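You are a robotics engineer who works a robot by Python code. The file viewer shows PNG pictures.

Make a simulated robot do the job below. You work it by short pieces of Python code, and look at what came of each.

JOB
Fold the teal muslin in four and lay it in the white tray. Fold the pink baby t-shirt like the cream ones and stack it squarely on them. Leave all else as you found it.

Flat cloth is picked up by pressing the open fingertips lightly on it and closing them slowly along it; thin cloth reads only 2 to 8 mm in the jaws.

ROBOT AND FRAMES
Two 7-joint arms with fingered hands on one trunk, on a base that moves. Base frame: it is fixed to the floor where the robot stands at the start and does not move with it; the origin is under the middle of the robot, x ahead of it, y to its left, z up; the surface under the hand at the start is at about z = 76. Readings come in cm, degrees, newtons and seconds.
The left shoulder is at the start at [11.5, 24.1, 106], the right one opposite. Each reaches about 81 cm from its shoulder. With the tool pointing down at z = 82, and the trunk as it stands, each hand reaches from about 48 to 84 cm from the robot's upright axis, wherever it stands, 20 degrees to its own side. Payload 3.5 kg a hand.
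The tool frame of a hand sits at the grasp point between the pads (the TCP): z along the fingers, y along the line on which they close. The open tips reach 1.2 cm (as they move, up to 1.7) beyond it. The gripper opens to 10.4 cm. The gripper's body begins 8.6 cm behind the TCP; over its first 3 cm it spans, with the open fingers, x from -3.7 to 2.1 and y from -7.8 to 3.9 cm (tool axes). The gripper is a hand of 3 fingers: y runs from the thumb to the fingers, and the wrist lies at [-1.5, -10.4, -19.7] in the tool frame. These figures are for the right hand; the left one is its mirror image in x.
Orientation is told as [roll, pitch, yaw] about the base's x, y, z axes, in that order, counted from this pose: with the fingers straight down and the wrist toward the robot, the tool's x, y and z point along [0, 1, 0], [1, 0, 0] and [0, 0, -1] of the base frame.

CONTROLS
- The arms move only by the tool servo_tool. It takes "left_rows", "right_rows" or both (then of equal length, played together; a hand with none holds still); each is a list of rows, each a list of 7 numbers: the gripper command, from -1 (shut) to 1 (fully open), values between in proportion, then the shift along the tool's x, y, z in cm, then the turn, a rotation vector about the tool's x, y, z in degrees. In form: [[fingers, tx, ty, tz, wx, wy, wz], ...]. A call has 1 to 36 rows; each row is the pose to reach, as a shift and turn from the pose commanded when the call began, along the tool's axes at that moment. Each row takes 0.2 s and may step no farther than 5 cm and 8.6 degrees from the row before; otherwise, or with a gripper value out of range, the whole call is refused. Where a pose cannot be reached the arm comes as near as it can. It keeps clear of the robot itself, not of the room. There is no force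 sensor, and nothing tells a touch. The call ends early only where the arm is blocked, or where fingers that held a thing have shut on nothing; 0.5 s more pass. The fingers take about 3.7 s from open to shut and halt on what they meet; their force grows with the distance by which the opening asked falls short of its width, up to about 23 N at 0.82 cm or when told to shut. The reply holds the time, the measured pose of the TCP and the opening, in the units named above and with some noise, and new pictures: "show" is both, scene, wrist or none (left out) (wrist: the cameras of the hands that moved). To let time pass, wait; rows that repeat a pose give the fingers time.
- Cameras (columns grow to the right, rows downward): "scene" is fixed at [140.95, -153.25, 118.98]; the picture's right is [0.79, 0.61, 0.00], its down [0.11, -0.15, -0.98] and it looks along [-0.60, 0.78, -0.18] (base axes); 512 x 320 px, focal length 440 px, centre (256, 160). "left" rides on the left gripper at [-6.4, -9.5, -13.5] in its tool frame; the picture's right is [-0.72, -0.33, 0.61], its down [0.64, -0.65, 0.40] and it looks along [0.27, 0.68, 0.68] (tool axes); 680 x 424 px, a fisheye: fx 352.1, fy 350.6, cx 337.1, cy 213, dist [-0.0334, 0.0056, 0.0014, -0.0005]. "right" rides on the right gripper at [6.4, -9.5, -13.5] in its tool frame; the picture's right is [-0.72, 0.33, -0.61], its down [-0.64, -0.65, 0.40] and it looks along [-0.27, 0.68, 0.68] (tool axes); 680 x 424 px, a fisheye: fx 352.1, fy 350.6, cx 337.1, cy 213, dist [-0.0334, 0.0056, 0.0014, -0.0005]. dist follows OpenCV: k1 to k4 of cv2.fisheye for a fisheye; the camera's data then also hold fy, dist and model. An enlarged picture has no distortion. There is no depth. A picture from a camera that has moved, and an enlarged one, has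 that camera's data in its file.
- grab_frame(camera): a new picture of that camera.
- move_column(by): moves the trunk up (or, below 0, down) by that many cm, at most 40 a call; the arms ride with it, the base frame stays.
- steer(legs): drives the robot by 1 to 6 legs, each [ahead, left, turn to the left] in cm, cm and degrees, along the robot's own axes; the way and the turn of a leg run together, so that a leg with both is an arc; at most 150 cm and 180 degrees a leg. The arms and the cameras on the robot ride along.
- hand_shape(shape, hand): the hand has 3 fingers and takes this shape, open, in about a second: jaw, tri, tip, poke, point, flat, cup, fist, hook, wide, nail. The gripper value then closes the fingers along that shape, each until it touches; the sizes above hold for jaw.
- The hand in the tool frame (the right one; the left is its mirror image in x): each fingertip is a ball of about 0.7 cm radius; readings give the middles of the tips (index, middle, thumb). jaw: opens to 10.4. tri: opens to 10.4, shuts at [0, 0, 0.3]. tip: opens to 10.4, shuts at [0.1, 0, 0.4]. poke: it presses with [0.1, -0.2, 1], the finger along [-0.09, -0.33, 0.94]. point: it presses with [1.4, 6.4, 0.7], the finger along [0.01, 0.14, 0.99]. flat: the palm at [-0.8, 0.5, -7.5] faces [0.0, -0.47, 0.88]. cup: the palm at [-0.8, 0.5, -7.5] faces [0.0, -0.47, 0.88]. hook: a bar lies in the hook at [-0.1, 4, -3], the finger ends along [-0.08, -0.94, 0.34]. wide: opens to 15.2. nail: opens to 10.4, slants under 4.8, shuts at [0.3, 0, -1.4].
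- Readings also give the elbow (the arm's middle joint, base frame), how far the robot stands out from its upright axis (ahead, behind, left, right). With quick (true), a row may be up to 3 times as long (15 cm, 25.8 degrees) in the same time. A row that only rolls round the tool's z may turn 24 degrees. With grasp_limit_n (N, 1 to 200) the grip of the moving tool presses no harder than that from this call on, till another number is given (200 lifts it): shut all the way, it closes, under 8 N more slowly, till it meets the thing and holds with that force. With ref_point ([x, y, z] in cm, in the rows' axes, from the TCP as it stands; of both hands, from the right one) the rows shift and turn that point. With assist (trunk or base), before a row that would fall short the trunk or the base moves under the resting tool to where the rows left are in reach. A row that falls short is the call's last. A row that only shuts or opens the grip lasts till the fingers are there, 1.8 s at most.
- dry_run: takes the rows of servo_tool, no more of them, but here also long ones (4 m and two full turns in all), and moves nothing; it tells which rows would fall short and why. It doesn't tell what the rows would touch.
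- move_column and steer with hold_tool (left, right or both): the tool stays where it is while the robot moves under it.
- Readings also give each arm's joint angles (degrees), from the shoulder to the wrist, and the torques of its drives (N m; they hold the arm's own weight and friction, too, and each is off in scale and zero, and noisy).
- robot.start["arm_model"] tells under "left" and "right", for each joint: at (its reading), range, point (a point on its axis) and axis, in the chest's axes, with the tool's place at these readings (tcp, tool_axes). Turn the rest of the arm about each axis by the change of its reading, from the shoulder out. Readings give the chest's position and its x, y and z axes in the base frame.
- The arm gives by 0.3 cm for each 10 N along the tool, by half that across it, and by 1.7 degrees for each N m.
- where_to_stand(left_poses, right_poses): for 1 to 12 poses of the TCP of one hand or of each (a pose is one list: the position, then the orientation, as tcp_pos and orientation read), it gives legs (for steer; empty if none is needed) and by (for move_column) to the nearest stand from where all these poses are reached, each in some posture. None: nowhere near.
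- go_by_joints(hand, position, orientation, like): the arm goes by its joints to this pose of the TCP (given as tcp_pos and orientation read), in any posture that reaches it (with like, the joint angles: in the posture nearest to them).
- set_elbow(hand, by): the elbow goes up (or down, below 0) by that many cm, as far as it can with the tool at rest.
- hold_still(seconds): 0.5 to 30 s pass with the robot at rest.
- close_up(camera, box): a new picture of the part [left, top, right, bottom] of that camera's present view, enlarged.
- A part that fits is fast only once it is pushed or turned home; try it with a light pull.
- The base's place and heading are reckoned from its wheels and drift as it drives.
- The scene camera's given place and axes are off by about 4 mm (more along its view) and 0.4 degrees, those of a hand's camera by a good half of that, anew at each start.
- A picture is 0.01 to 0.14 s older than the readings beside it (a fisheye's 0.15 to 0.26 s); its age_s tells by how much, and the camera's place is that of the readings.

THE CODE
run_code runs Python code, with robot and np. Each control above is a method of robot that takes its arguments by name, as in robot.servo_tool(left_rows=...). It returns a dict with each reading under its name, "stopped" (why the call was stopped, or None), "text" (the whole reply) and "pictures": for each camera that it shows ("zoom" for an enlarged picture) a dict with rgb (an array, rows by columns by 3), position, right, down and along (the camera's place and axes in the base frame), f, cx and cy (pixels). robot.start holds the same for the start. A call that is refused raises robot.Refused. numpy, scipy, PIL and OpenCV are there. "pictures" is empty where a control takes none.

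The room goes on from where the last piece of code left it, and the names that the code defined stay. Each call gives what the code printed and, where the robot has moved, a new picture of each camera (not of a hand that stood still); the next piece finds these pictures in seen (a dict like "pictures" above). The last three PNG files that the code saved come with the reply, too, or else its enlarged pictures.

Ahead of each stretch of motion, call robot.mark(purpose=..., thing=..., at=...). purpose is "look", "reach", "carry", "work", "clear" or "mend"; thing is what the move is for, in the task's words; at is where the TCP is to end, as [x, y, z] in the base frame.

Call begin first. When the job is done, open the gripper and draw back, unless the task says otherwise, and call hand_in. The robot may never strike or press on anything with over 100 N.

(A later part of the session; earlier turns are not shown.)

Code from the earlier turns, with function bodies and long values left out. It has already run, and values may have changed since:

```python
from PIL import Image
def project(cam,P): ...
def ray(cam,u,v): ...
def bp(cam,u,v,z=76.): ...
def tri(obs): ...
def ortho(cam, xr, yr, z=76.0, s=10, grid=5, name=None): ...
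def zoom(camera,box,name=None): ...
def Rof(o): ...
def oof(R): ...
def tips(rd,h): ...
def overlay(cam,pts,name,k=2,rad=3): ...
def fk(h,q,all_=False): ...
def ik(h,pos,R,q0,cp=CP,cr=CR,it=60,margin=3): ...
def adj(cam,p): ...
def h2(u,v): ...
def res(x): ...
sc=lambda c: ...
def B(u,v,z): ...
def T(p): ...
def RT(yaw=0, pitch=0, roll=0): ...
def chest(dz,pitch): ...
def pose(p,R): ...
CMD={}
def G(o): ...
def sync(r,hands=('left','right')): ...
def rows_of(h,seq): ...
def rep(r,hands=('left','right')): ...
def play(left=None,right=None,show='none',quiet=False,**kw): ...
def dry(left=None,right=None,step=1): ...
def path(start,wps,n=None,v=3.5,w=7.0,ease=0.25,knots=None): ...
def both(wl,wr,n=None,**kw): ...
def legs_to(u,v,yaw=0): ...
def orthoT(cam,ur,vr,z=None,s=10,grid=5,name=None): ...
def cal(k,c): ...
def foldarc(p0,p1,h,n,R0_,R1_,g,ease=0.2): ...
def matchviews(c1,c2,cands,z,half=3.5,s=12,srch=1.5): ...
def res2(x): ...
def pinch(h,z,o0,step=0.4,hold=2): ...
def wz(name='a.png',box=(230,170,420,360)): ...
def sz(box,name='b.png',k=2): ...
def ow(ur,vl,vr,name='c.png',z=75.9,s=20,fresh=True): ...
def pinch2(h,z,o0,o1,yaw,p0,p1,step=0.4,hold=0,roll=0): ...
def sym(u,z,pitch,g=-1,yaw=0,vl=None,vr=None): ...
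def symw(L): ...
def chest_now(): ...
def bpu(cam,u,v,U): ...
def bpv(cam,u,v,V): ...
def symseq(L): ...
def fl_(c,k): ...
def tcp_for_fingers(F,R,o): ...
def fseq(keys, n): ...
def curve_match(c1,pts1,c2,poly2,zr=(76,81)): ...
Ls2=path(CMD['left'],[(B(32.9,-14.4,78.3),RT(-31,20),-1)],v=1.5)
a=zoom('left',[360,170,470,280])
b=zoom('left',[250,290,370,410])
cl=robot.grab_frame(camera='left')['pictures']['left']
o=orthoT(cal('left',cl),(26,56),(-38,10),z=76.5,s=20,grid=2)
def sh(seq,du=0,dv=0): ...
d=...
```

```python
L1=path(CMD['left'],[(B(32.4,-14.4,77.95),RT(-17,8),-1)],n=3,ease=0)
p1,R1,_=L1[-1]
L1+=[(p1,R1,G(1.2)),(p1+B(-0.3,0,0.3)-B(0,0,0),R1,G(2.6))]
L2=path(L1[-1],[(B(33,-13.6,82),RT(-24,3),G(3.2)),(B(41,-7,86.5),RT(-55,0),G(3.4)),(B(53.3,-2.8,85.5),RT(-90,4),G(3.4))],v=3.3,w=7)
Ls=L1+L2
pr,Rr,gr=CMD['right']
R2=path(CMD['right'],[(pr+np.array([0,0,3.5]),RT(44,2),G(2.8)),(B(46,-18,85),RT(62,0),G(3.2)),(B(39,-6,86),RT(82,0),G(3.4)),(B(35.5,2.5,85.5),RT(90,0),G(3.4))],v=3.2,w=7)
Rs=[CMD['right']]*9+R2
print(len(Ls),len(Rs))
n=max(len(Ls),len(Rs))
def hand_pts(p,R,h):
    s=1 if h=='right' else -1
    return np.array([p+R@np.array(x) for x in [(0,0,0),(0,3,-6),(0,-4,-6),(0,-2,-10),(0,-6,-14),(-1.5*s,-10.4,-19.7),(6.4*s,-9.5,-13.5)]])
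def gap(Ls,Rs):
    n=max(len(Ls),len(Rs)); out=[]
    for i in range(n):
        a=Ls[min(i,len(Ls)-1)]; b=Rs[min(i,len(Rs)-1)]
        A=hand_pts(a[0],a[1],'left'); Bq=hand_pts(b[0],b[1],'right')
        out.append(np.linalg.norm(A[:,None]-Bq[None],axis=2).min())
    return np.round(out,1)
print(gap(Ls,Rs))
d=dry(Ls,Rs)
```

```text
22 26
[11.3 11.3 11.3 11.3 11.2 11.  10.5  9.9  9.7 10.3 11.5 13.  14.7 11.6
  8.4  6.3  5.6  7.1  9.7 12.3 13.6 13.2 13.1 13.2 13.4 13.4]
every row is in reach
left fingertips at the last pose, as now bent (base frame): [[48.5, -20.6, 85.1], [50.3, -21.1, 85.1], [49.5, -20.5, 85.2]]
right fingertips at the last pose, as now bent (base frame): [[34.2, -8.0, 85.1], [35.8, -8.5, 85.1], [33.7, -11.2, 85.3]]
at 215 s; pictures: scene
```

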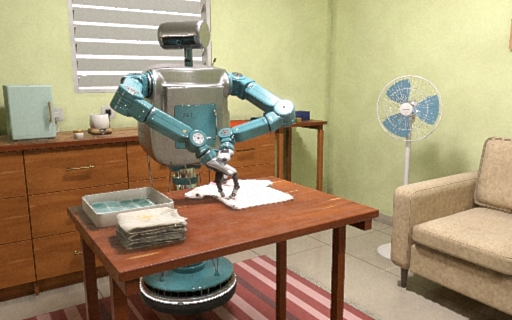

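```python
L2=path(L1[-1],[(B(33,-13.2,82),RT(-24,3),G(3.2)),(B(41,-4,86.5),RT(-55,0),G(3.4)),(B(53.3,-2.8,85.5),RT(-90,4),G(3.4))],v=3.4,w=7)
Ls=L1+L2
R2=path(CMD['right'],[(pr+np.array([0,0,3.5]),RT(46,2),G(2.8)),(B(44,-22,85),RT(62,0),G(3.2)),(B(36.5,-13,86),RT(80,0),G(3.4)),(B(35.5,2.5,85.5),RT(90,0),G(3.4))],v=3.3,w=7)
Rs=[CMD['right']]*10+R2
print(len(Ls),len(Rs)); g_=gap(Ls,Rs); print(g_)
d=dry(Ls,Rs)
if 'every row' in d['text'] and g_.min()>8.5:
    robot.mark(purpose='clear',thing='pink baby t-shirt (neck)',at=list(L2[3][0]))
    r=play(left=Ls[:9],right=Rs[:9],quiet=True) if False else None
    robot.mark(purpose='reach',thing='pink baby t-shirt (left edge)',at=list(Ls[-1][0]))
    r=play(left=Ls,right=Rs)
    c=sz((160,140,300,220),'b.png')
    ow((26,70),(-38,12),(-38,12),z=76.3,s=14)
```

```text
22 28
[11.3 11.3 11.3 11.3 11.2 11.1 10.6 10.2 10.3 11.3 13.2 15.3 17.4 16.4
 14.7 14.2 14.  14.1 14.8 16.  17.  17.7 16.9 15.6 14.5 13.9 13.5 13.4]
every row is in reach
left fingertips at the last pose, as now bent (base frame): [[48.5, -20.6, 85.1], [50.3, -21.1, 85.1], [49.5, -20.5, 85.2]]
right fingertips at the last pose, as now bent (base frame): [[34.2, -8.0, 85.1], [35.8, -8.5, 85.1], [33.7, -11.2, 85.3]]
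t 221.9 stopped None chest [-4.07, -13.68, 116.61]
left T [53.23 -2.76 85.52] err [-0.07  0.04  0.02] rot [  0.   -3.9 -89.9] rerr 0.1 open 3.32 tips [[-0.58, 2.34, 0.39], [1.14, 2.37, 0.41], [-0.01, -2.54, 0.26]] 
   q [90.0, 27.3, -97.4, 59.2, 129.2, -58.1, -73.9] tq [14.81, 0.02, 4.91, 2.24, 0.36, -0.04, -0.09] elb [ 30.  21. 111.]
right T [35.45  2.52 85.49] err [-0.05  0.02 -0.01] rot [ 0.1  0.1 90. ] rerr 0.1 open 3.38 tips [[0.6, 2.42, 0.38], [-1.0, 2.45, 0.4], [-0.14, -2.51, 0.29]] 
   q [95.4, -2.4, -106.7, 83.6, 91.2, -36.3, -5.1] tq [13.01, -0.1, 5.67, -0.83, 0.08, 0.6, 0.22] elb [ 33. -34. 113.]
at 222 s; pictures: scene, right, left, b.png, c.png
```

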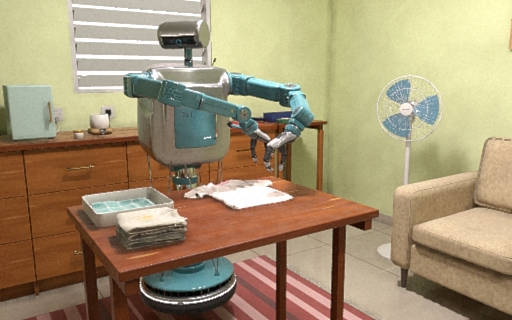

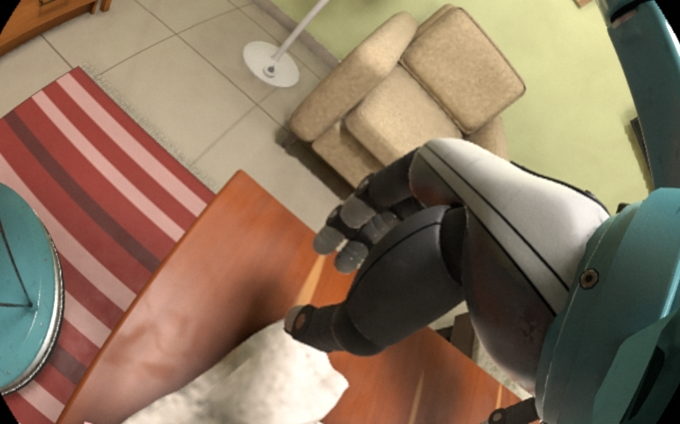

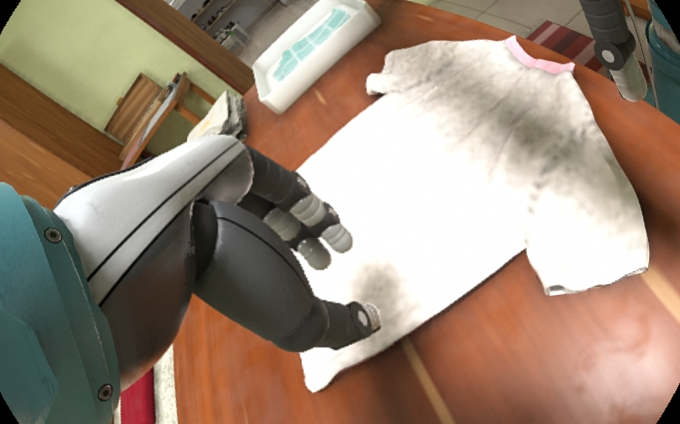

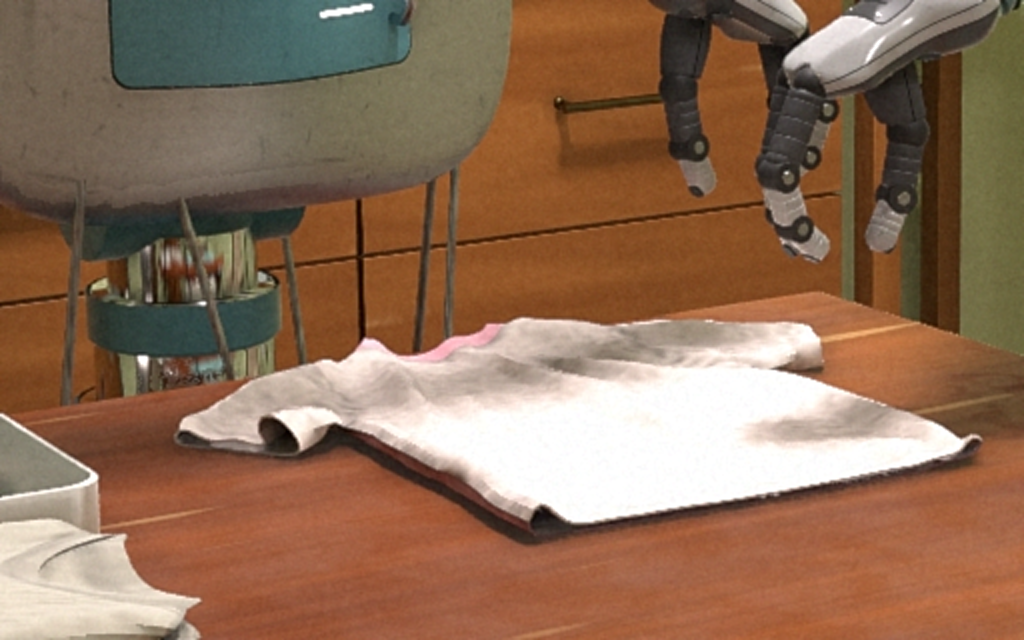

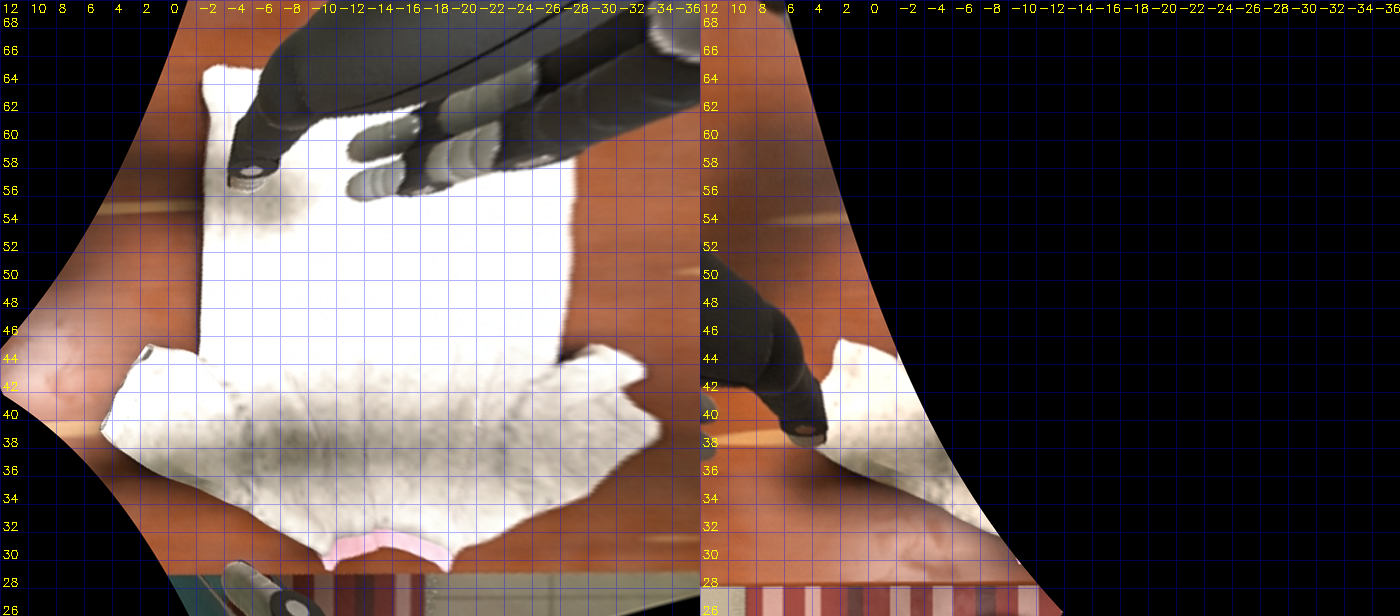

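```python
print({h:(np.round(T(CMD[h][0]),2), round(float(CMD[h][2]),2)) for h in CMD})
a=zoom('left',[500,170,680,350]); b=zoom('right',[200,270,380,424])
Image.fromarray(a['rgb']).save('a.png'); Image.fromarray(b['rgb']).save('b.png')
cl0=robot.grab_frame(camera='left')['pictures']['left']; cr0=robot.grab_frame(camera='right')['pictures']['right']
print(T(cl0['position']),T(cr0['position']),a['rgb'].shape,b['rgb'].shape)
Image.fromarray(orthoT(cal('left',cl0),(26,70),(-38,12),z=77.0,s=22,grid=2)).save('c.png')
A0,B0_=a,b
```

```text
{'left': (array([53.3, -2.8, 85.5]), -0.35), 'right': (array([35.5,  2.5, 85.5]), -0.35)}
[46.7502878   7.62699749 98.5       ] [28.99979066 -6.89425423 99.03      ] (680, 680, 3) (680, 680, 3)
at 222 s; pictures: a.png, b.png, c.png
```

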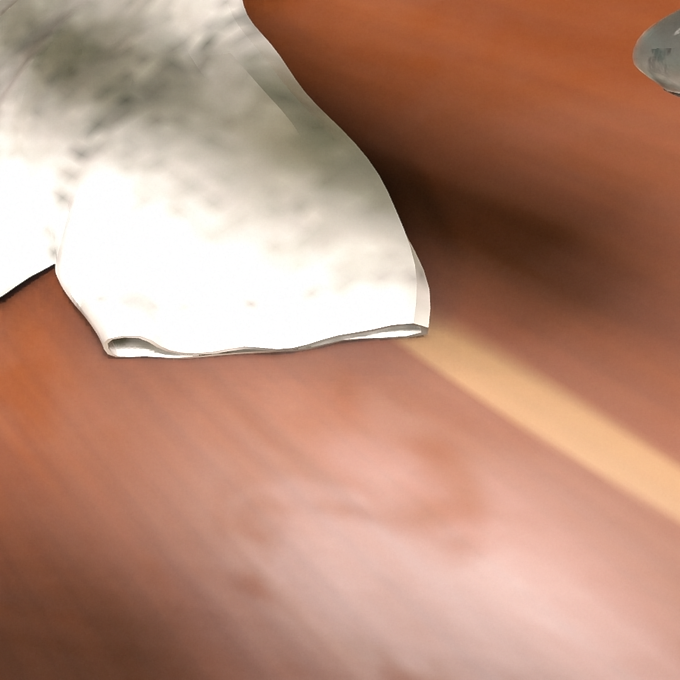

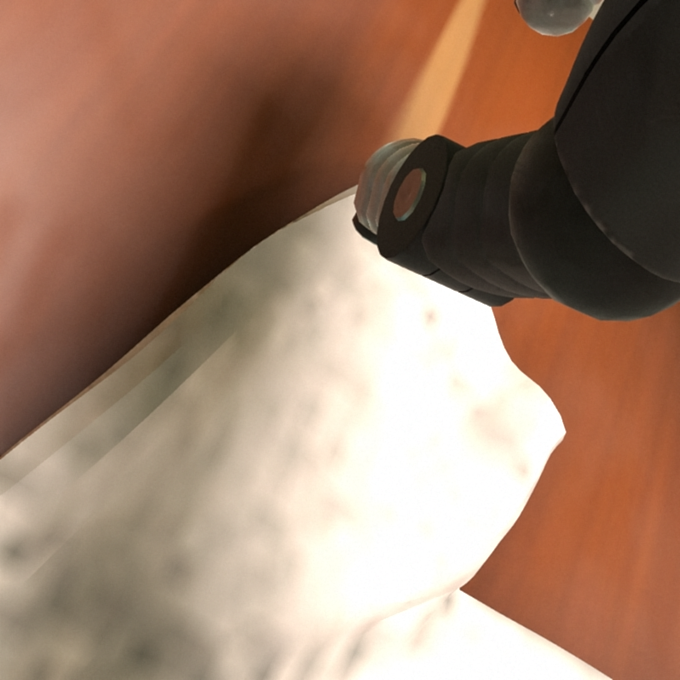

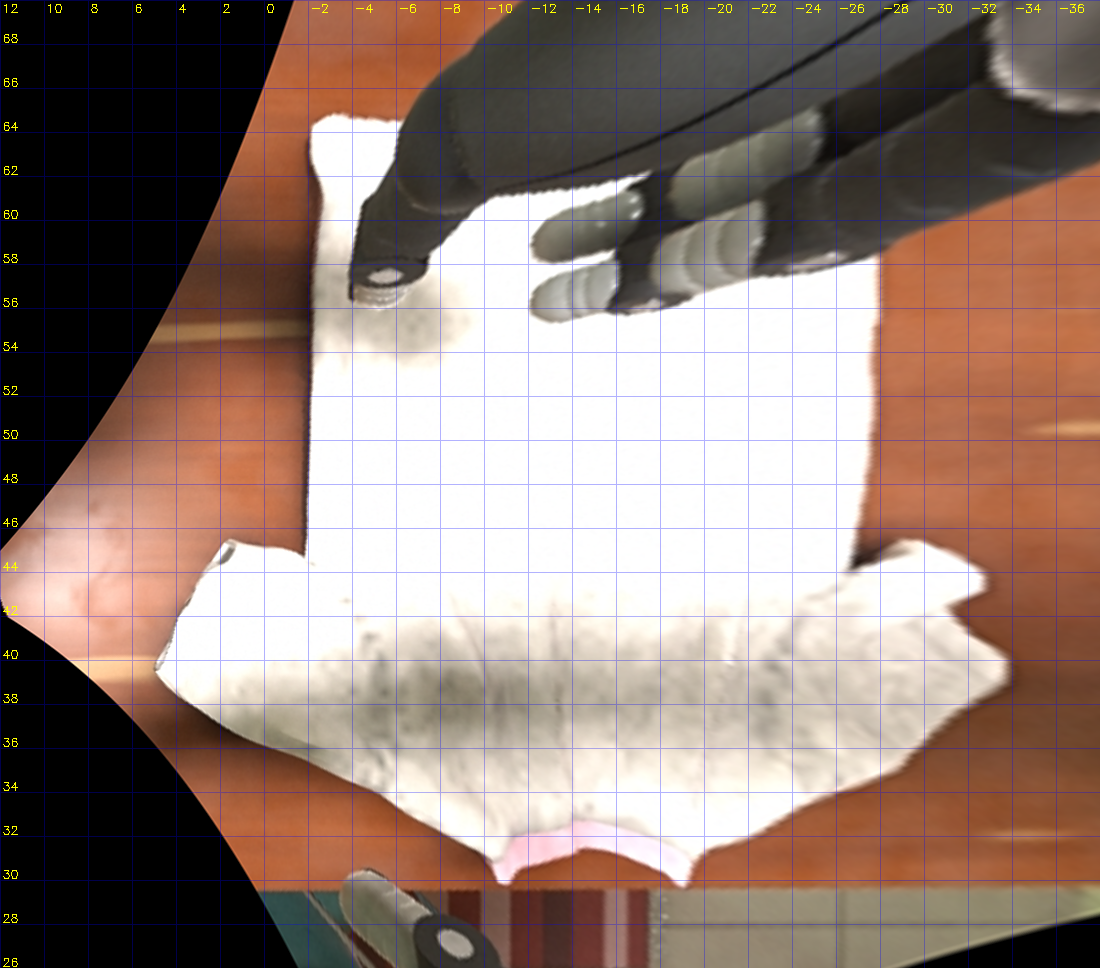

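```python
legs=legs_to(5.0,-14.7); print(legs)
robot.mark(purpose='reach',thing='pink baby t-shirt (left edge)',at=list(B(62.8,-2.8,85.5)))
r=robot.steer(legs=legs); sync(r); rep(r); print(T(np.r_[r['robot x, y, heading'][:2],0]),r['robot x, y, heading'])
cl1,cr1=ow((26,70),(-38,12),(-38,12),z=76.6,s=14)
a=zoom('left',[330,250,540,424]); Image.fromarray(a['rgb']).save('a.png')
```

```text
[[9.565656467099684, 0.026445676639038983, 0.5]]
t 223.5 stopped None chest [5.08, -16.88, 116.6]
left T [62.84 -2.24 85.54] err [0. 0. 0.] rot [  0.   -3.9 -89.4] rerr 0.0 open 3.32 tips [[-0.58, 2.34, 0.39], [1.14, 2.37, 0.41], [-0.01, -2.54, 0.26]] 
   q [90.0, 27.4, -97.4, 59.3, 129.2, -58.1, -73.9] tq [15.57, 0.87, 5.0, 2.2, 0.38, 0.0, -0.17] elb [ 40.  21. 111.]
right T [45.02  2.88 85.5 ] err [0. 0. 0.] rot [-0.   0.1 90.5] rerr 0.0 open 3.38 tips [[0.6, 2.42, 0.38], [-1.0, 2.45, 0.4], [-0.14, -2.51, 0.29]] 
   q [95.4, -2.4, -106.8, 83.6, 91.1, -36.3, -5.0] tq [13.4, -0.26, 6.23, -0.68, 0.13, 0.61, 0.2] elb [ 43. -34. 113.]
[  4.7246615  -14.15649934   0.        ] [-0.35, -14.92, -19.4]
at 223 s; pictures: scene, right, left, c.png, a.png
```

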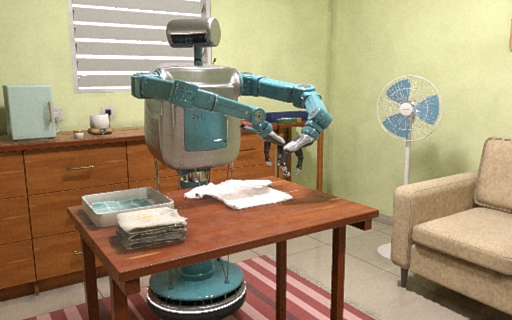

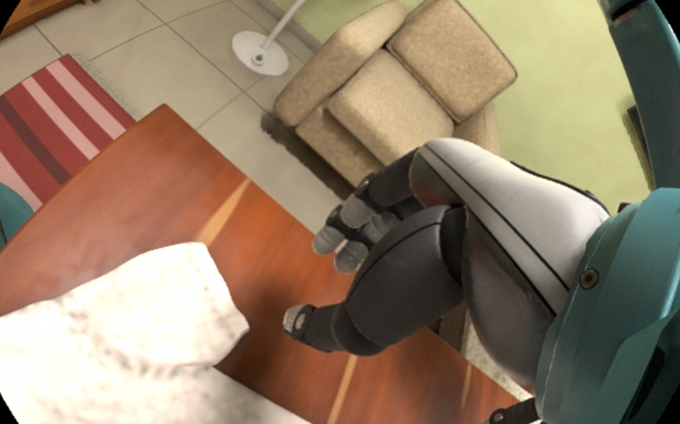

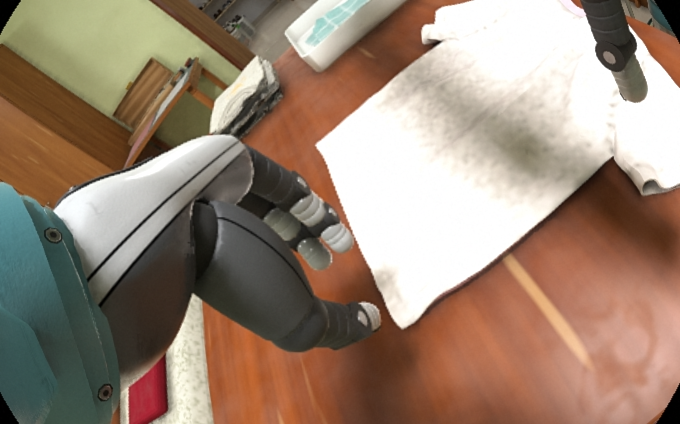

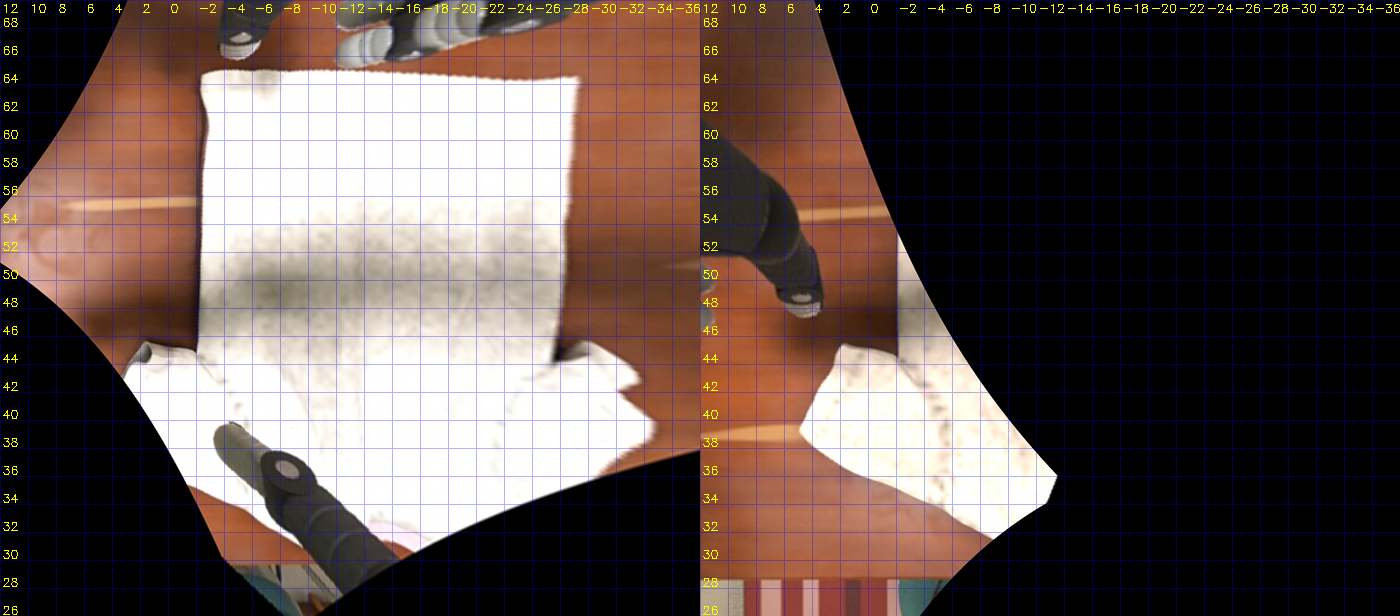

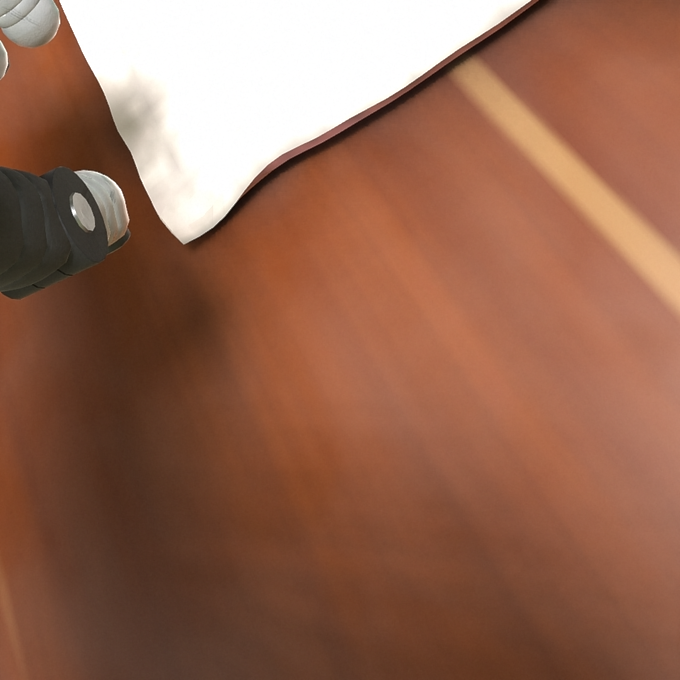

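```python
def pinchmv(p0,p1,o0,o1,yaw,pt0,pt1,step=0.4,hold=1):
    n=int(np.ceil((o0-o1)/step-1e-6)); out=[]
    for s in np.arange(1,n+1)/n:
        out.append((p0+(p1-p0)*s,RT(yaw,pt0+(pt1-pt0)*s),G(o0+(o1-o0)*s)))
    return out+[out[-1]]*hold
pL0=B(62.6,-3.05,77.0); pL1=B(62.6,-3.7,77.0)
pR0=B(40.65,3.6,77.0); pR1=B(40.5,2.9,77.0)
s=both([(pL0+[0,0,2.5],RT(-90,6),G(3.0)),(pL0,RT(-90,6),G(3.0))],[(pR0+[0,0,2.5],RT(78,-1),G(3.0)),(pR0,RT(78,-1),G(3.0))],n=8,knots=[1.3,1])
Ls=s['left']+pinchmv(pL0,pL1,3.0,0,-90,6,6); Rs=s['right']+pinchmv(pR0,pR1,3.0,0,78,-1,3)
d=dry(Ls,Rs)
if 'every row' in d['text']:
    robot.mark(purpose='reach',thing='pink baby t-shirt (left hem corner and cuff)',at=list(pL1))
    r=play(left=Ls,right=Rs)
    a,b=wz('a.png',(220,170,420,370))
    c=sz((220,150,310,210),'b.png')
```

```text
every row is in reach
left fingertips at the last pose, as now bent (base frame): [[56.3, -26.8, 76.8], [57.9, -27.4, 76.8], [58.5, -22.4, 76.4]]
right fingertips at the last pose, as now bent (base frame): [[39.9, -8.6, 76.7], [41.3, -9.5, 76.7], [37.9, -13.1, 76.6]]
t 227.3 stopped None chest [5.13, -16.9, 116.61]
left T [62.63 -3.7  77.17] err [ 0.03 -0.    0.17] rot [ -0.1  -6.1 -90.1] rerr 0.2 open 0.34 tips [[-0.5, 0.84, 0.42], [1.06, 0.6, 0.16], [0.14, -0.14, -0.04]] 
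   q [79.3, 19.9, -94.5, 44.9, 131.3, -56.9, -86.3] tq [13.21, 1.0, 2.91, 2.39, -0.03, -0.12, -0.21] elb [ 40.  18. 106.]
right T [40.57  2.97 77.08] err [0.07 0.07 0.08] rot [ 0.  -3.  78.1] rerr 0.1 open 0.53 tips [[0.63, 0.83, 0.32], [-1.0, 0.64, 0.2], [0.11, -0.37, -0.02]] 
   q [70.3, 1.8, -98.2, 91.0, 46.3, -44.4, 22.4] tq [10.41, -1.82, 4.57, 1.48, 0.08, 0.26, 0.21] elb [ 39. -36. 101.]
at 228 s; pictures: scene, right, left, a.png, b.png
```

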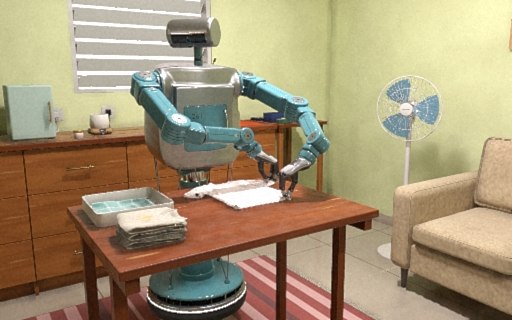

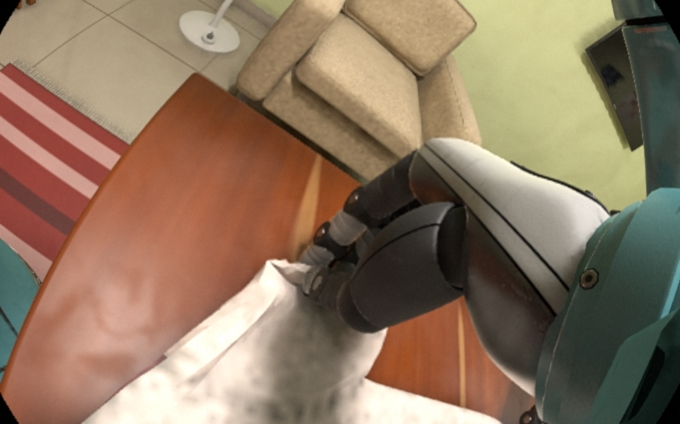

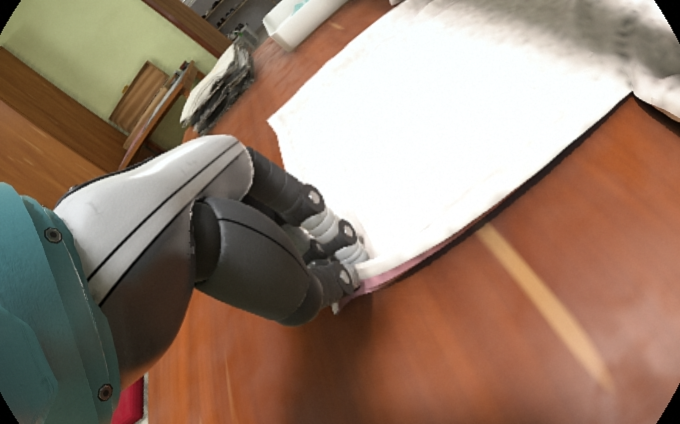

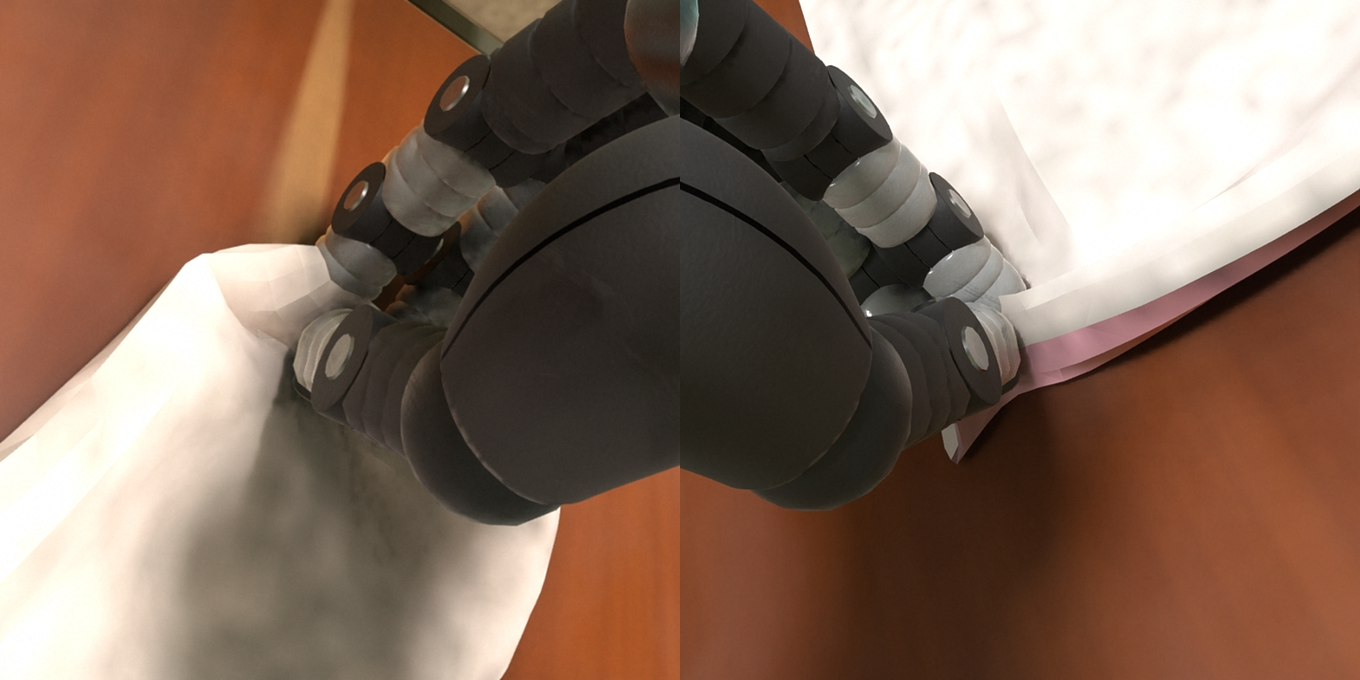

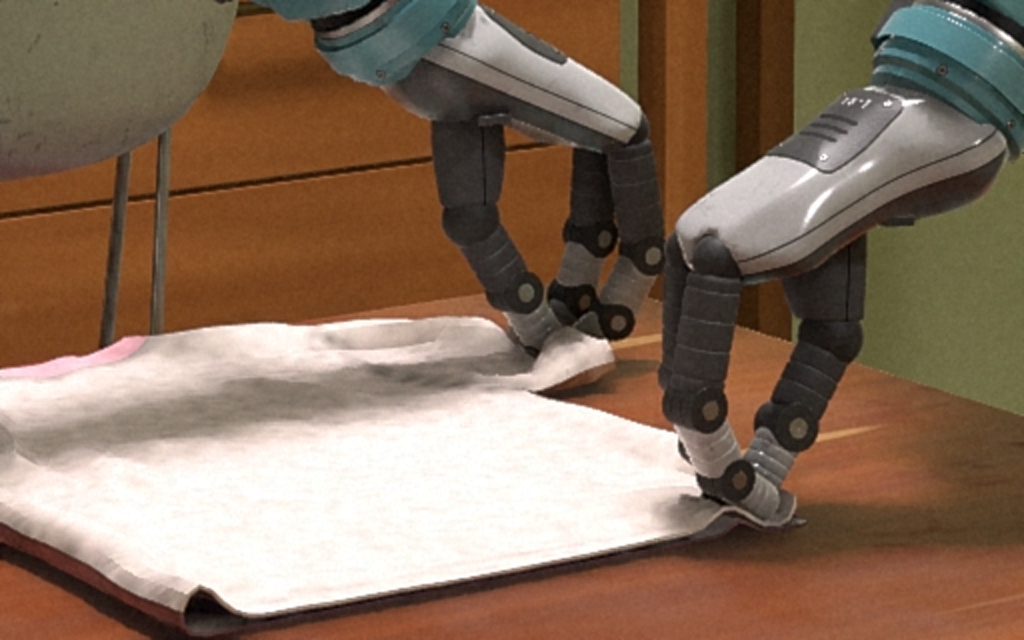

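```python
WL=[(B(62.6,-4.9,78.8),RT(-90,2),-1),(B(62.6,-7.3,80.6),RT(-90,-8),-1),(B(62.6,-9.2,79.9),RT(-90,-18),-1),(B(62.6,-10.4,78.6),RT(-90,-25),-1)]
WR=[(B(40.5,-1.8,81.8),RT(83,6),-1),(B(40.5,-7.5,85.6),RT(90,12),-1),(B(40.5,-12.6,82.6),RT(97,20),-1),(B(40.5,-16.5,78.9),RT(102,25),-1)]
s=both(WL,WR,n=16,knots=[1,1,1,1])
print(gap(s['left'],s['right']))
d=dry(s['left'],s['right'])
if 'every row' in d['text']:
    robot.mark(purpose='work',thing='pink baby t-shirt (fold the left side in)',at=list(WL[-1][0]))
    r=play(**s)
    a,b=wz('a.png',(200,150,440,390))
    c=sz((190,150,310,225),'b.png')
    ow((26,70),(-32,4),(-32,4),z=77.0,s=18)
```

```text
[16.5 16.4 16.4 16.4 16.5 16.7 16.9 17.1 17.5 18.1 18.6 19.2 19.7 20.
 20.2 20.3]
every row is in reach
left fingertips at the last pose, as now bent (base frame): [[54.6, -31.1, 78.0], [56.3, -31.8, 78.0], [55.5, -30.9, 78.6]]
right fingertips at the last pose, as now bent (base frame): [[31.4, -28.8, 78.8], [33.8, -28.6, 78.9], [32.6, -29.3, 78.8]]
t 232.6 stopped None chest [5.18, -16.9, 116.6]
left T [ 62.59 -10.4   78.52] err [-0.01 -0.   -0.08] rot [  0.   25.2 -90. ] rerr 0.2 open 0.19 tips [[-0.7, 0.62, 0.4], [1.11, 0.58, 0.34], [0.15, -0.03, 0.0]] 
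   q [87.4, -5.4, -107.2, 32.1, 107.7, -64.6, -56.2] tq [16.11, -0.41, 2.76, 1.74, 0.04, -0.04, -0.14] elb [ 41.   5. 109.]
right T [ 40.57 -16.45  78.88] err [ 0.07  0.05 -0.02] rot [  0.2 -24.8 101.8] rerr 0.3 open 0.0 tips [[0.72, -0.27, 0.13], [-1.32, 1.08, 0.52], [-0.62, 0.25, -0.12]] 
   q [60.6, 42.2, -86.2, 102.0, 120.1, -37.5, -77.9] tq [10.74, 1.5, 4.79, 2.11, 0.5, 0.2, 0.27] elb [ 32. -56. 101.]
at 233 s; pictures: scene, right, left, a.png, b.png, c.png
```

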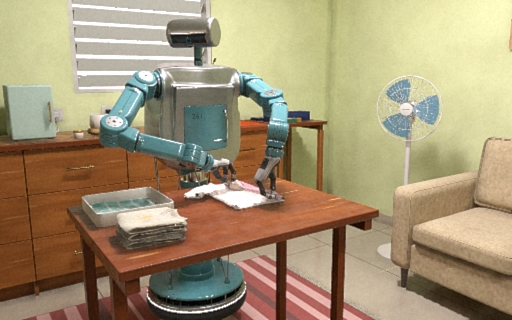

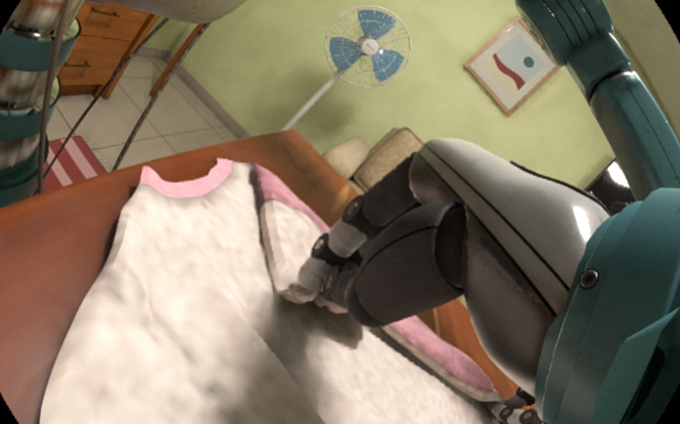

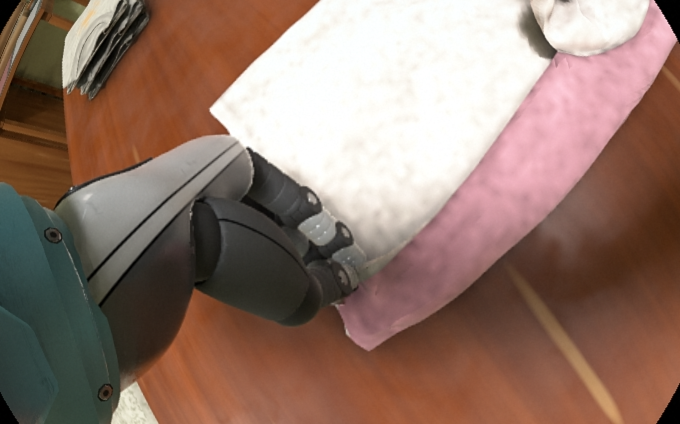

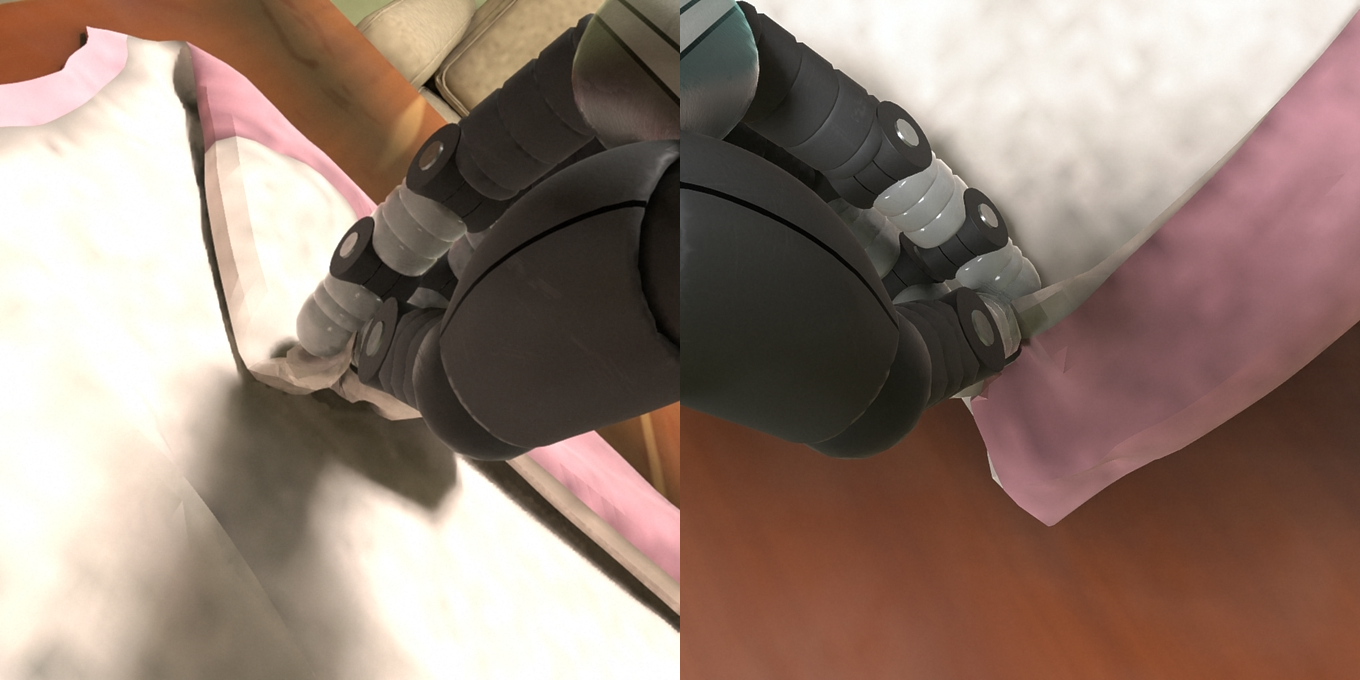

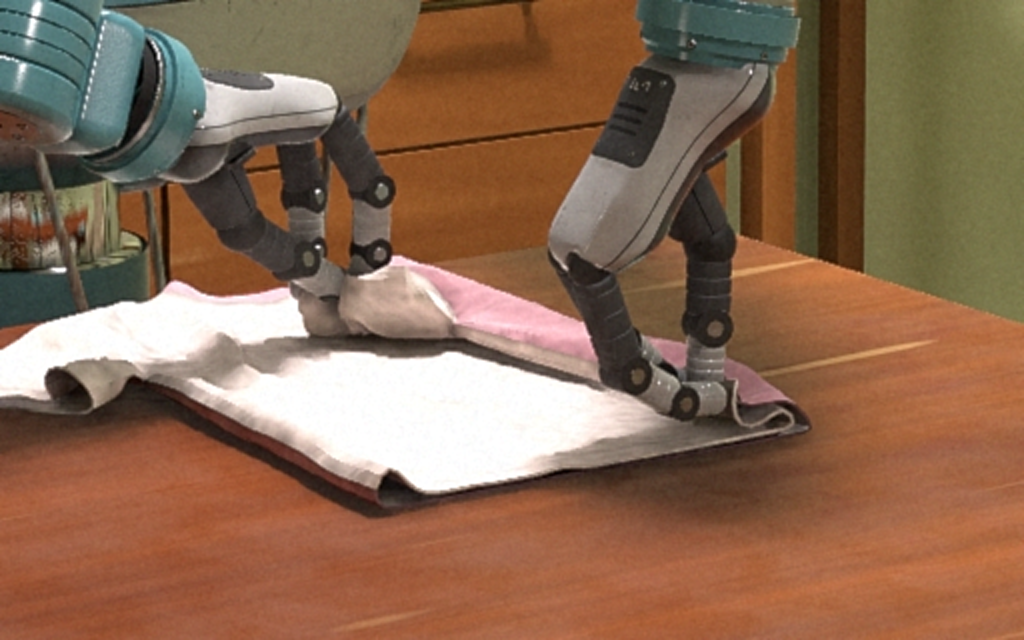

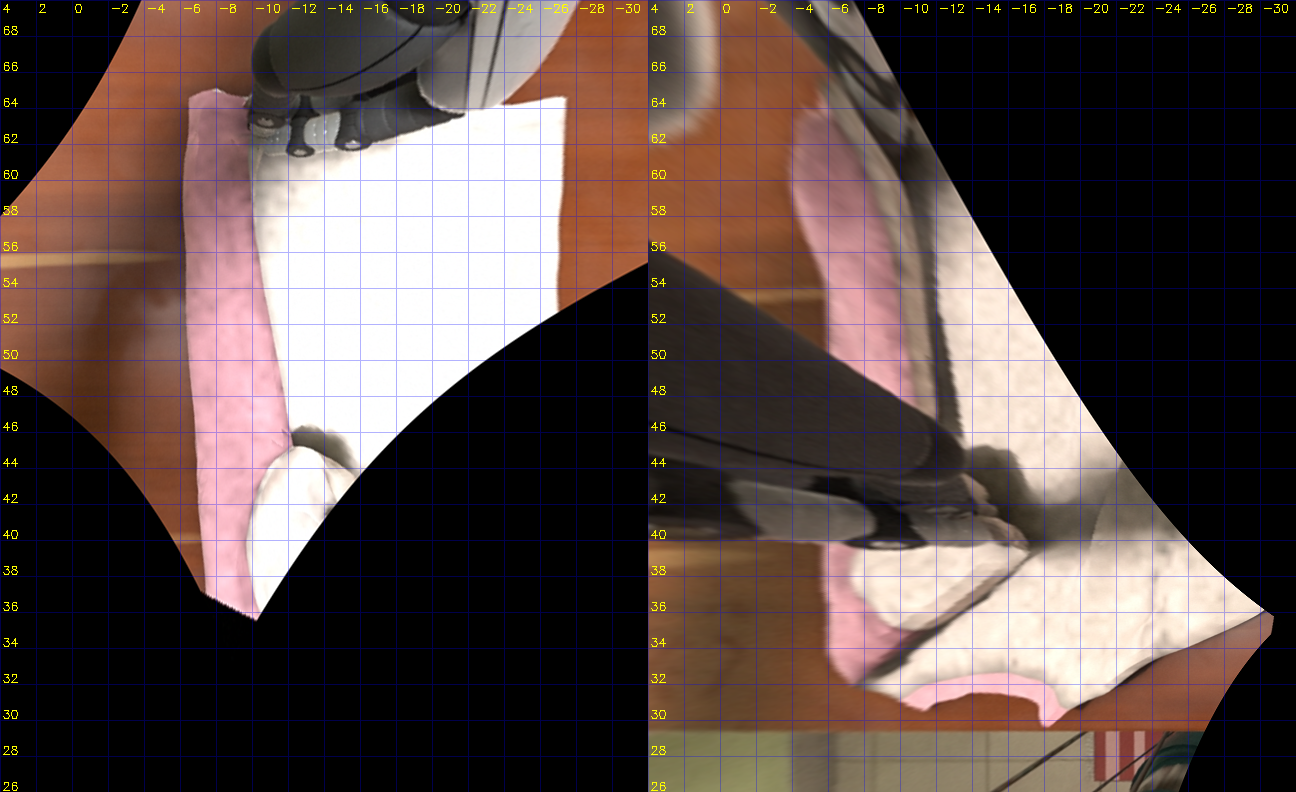

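```python
s=both([(B(62.6,-11.9,79.0),RT(-90,-22),-1),(B(62.6,-13.0,78.5),RT(-90,-20),-1)],[(B(40.5,-17.2,79.1),RT(102,25),-1),(B(40.5,-17.7,78.8),RT(102,24),-1)],n=5)
print([T(x[0]).round(1) for x in s['left']])
d=dry(s['left'],s['right'])
if 'every row' in d['text']:
    r=play(**s)
    c=sz((190,150,310,225),'b.png')
    ow((26,70),(-32,4),(-32,4),z=77.0,s=18)
```

```text
[array([ 62.6, -10.7,  78.8]), array([ 62.6, -11.4,  79. ]), array([ 62.6, -12.1,  79. ]), array([ 62.6, -12.7,  78.7]), array([ 62.6, -13. ,  78.5])]
every row is in reach
left fingertips at the last pose, as now bent (base frame): [[53.7, -33.6, 77.9], [55.4, -34.3, 78.0], [54.6, -33.5, 78.5]]
right fingertips at the last pose, as now bent (base frame): [[31.4, -30.4, 78.6], [33.6, -29.3, 78.7], [32.7, -30.2, 79.0]]
t 234.2 stopped None chest [5.15, -16.93, 116.62]
left T [ 62.64 -13.05  78.45] err [ 0.04 -0.05 -0.05] rot [  0.1  20.3 -89.9] rerr 0.3 open 0.19 tips [[-0.7, 0.62, 0.4], [1.11, 0.58, 0.34], [0.15, -0.03, 0.0]] 
   q [84.3, -7.3, -97.8, 28.1, 102.8, -64.7, -58.9] tq [15.49, -1.44, 2.44, 2.08, 0.06, -0.02, -0.21] elb [ 41.   3. 108.]
right T [ 40.51 -17.68  78.76] err [ 0.01  0.02 -0.04] rot [  0.2 -24.1 101.8] rerr 0.2 open 0.0 tips [[0.8, -0.2, 0.06], [-1.32, 1.08, 0.52], [-0.62, 0.25, -0.12]] 
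   q [60.4, 43.9, -86.0, 102.6, 120.1, -38.3, -78.4] tq [10.36, 2.36, 5.3, 2.07, 0.6, 0.12, 0.23] elb [ 31. -57. 102.]
at 234 s; pictures: scene, right, left, b.png, c.png
```

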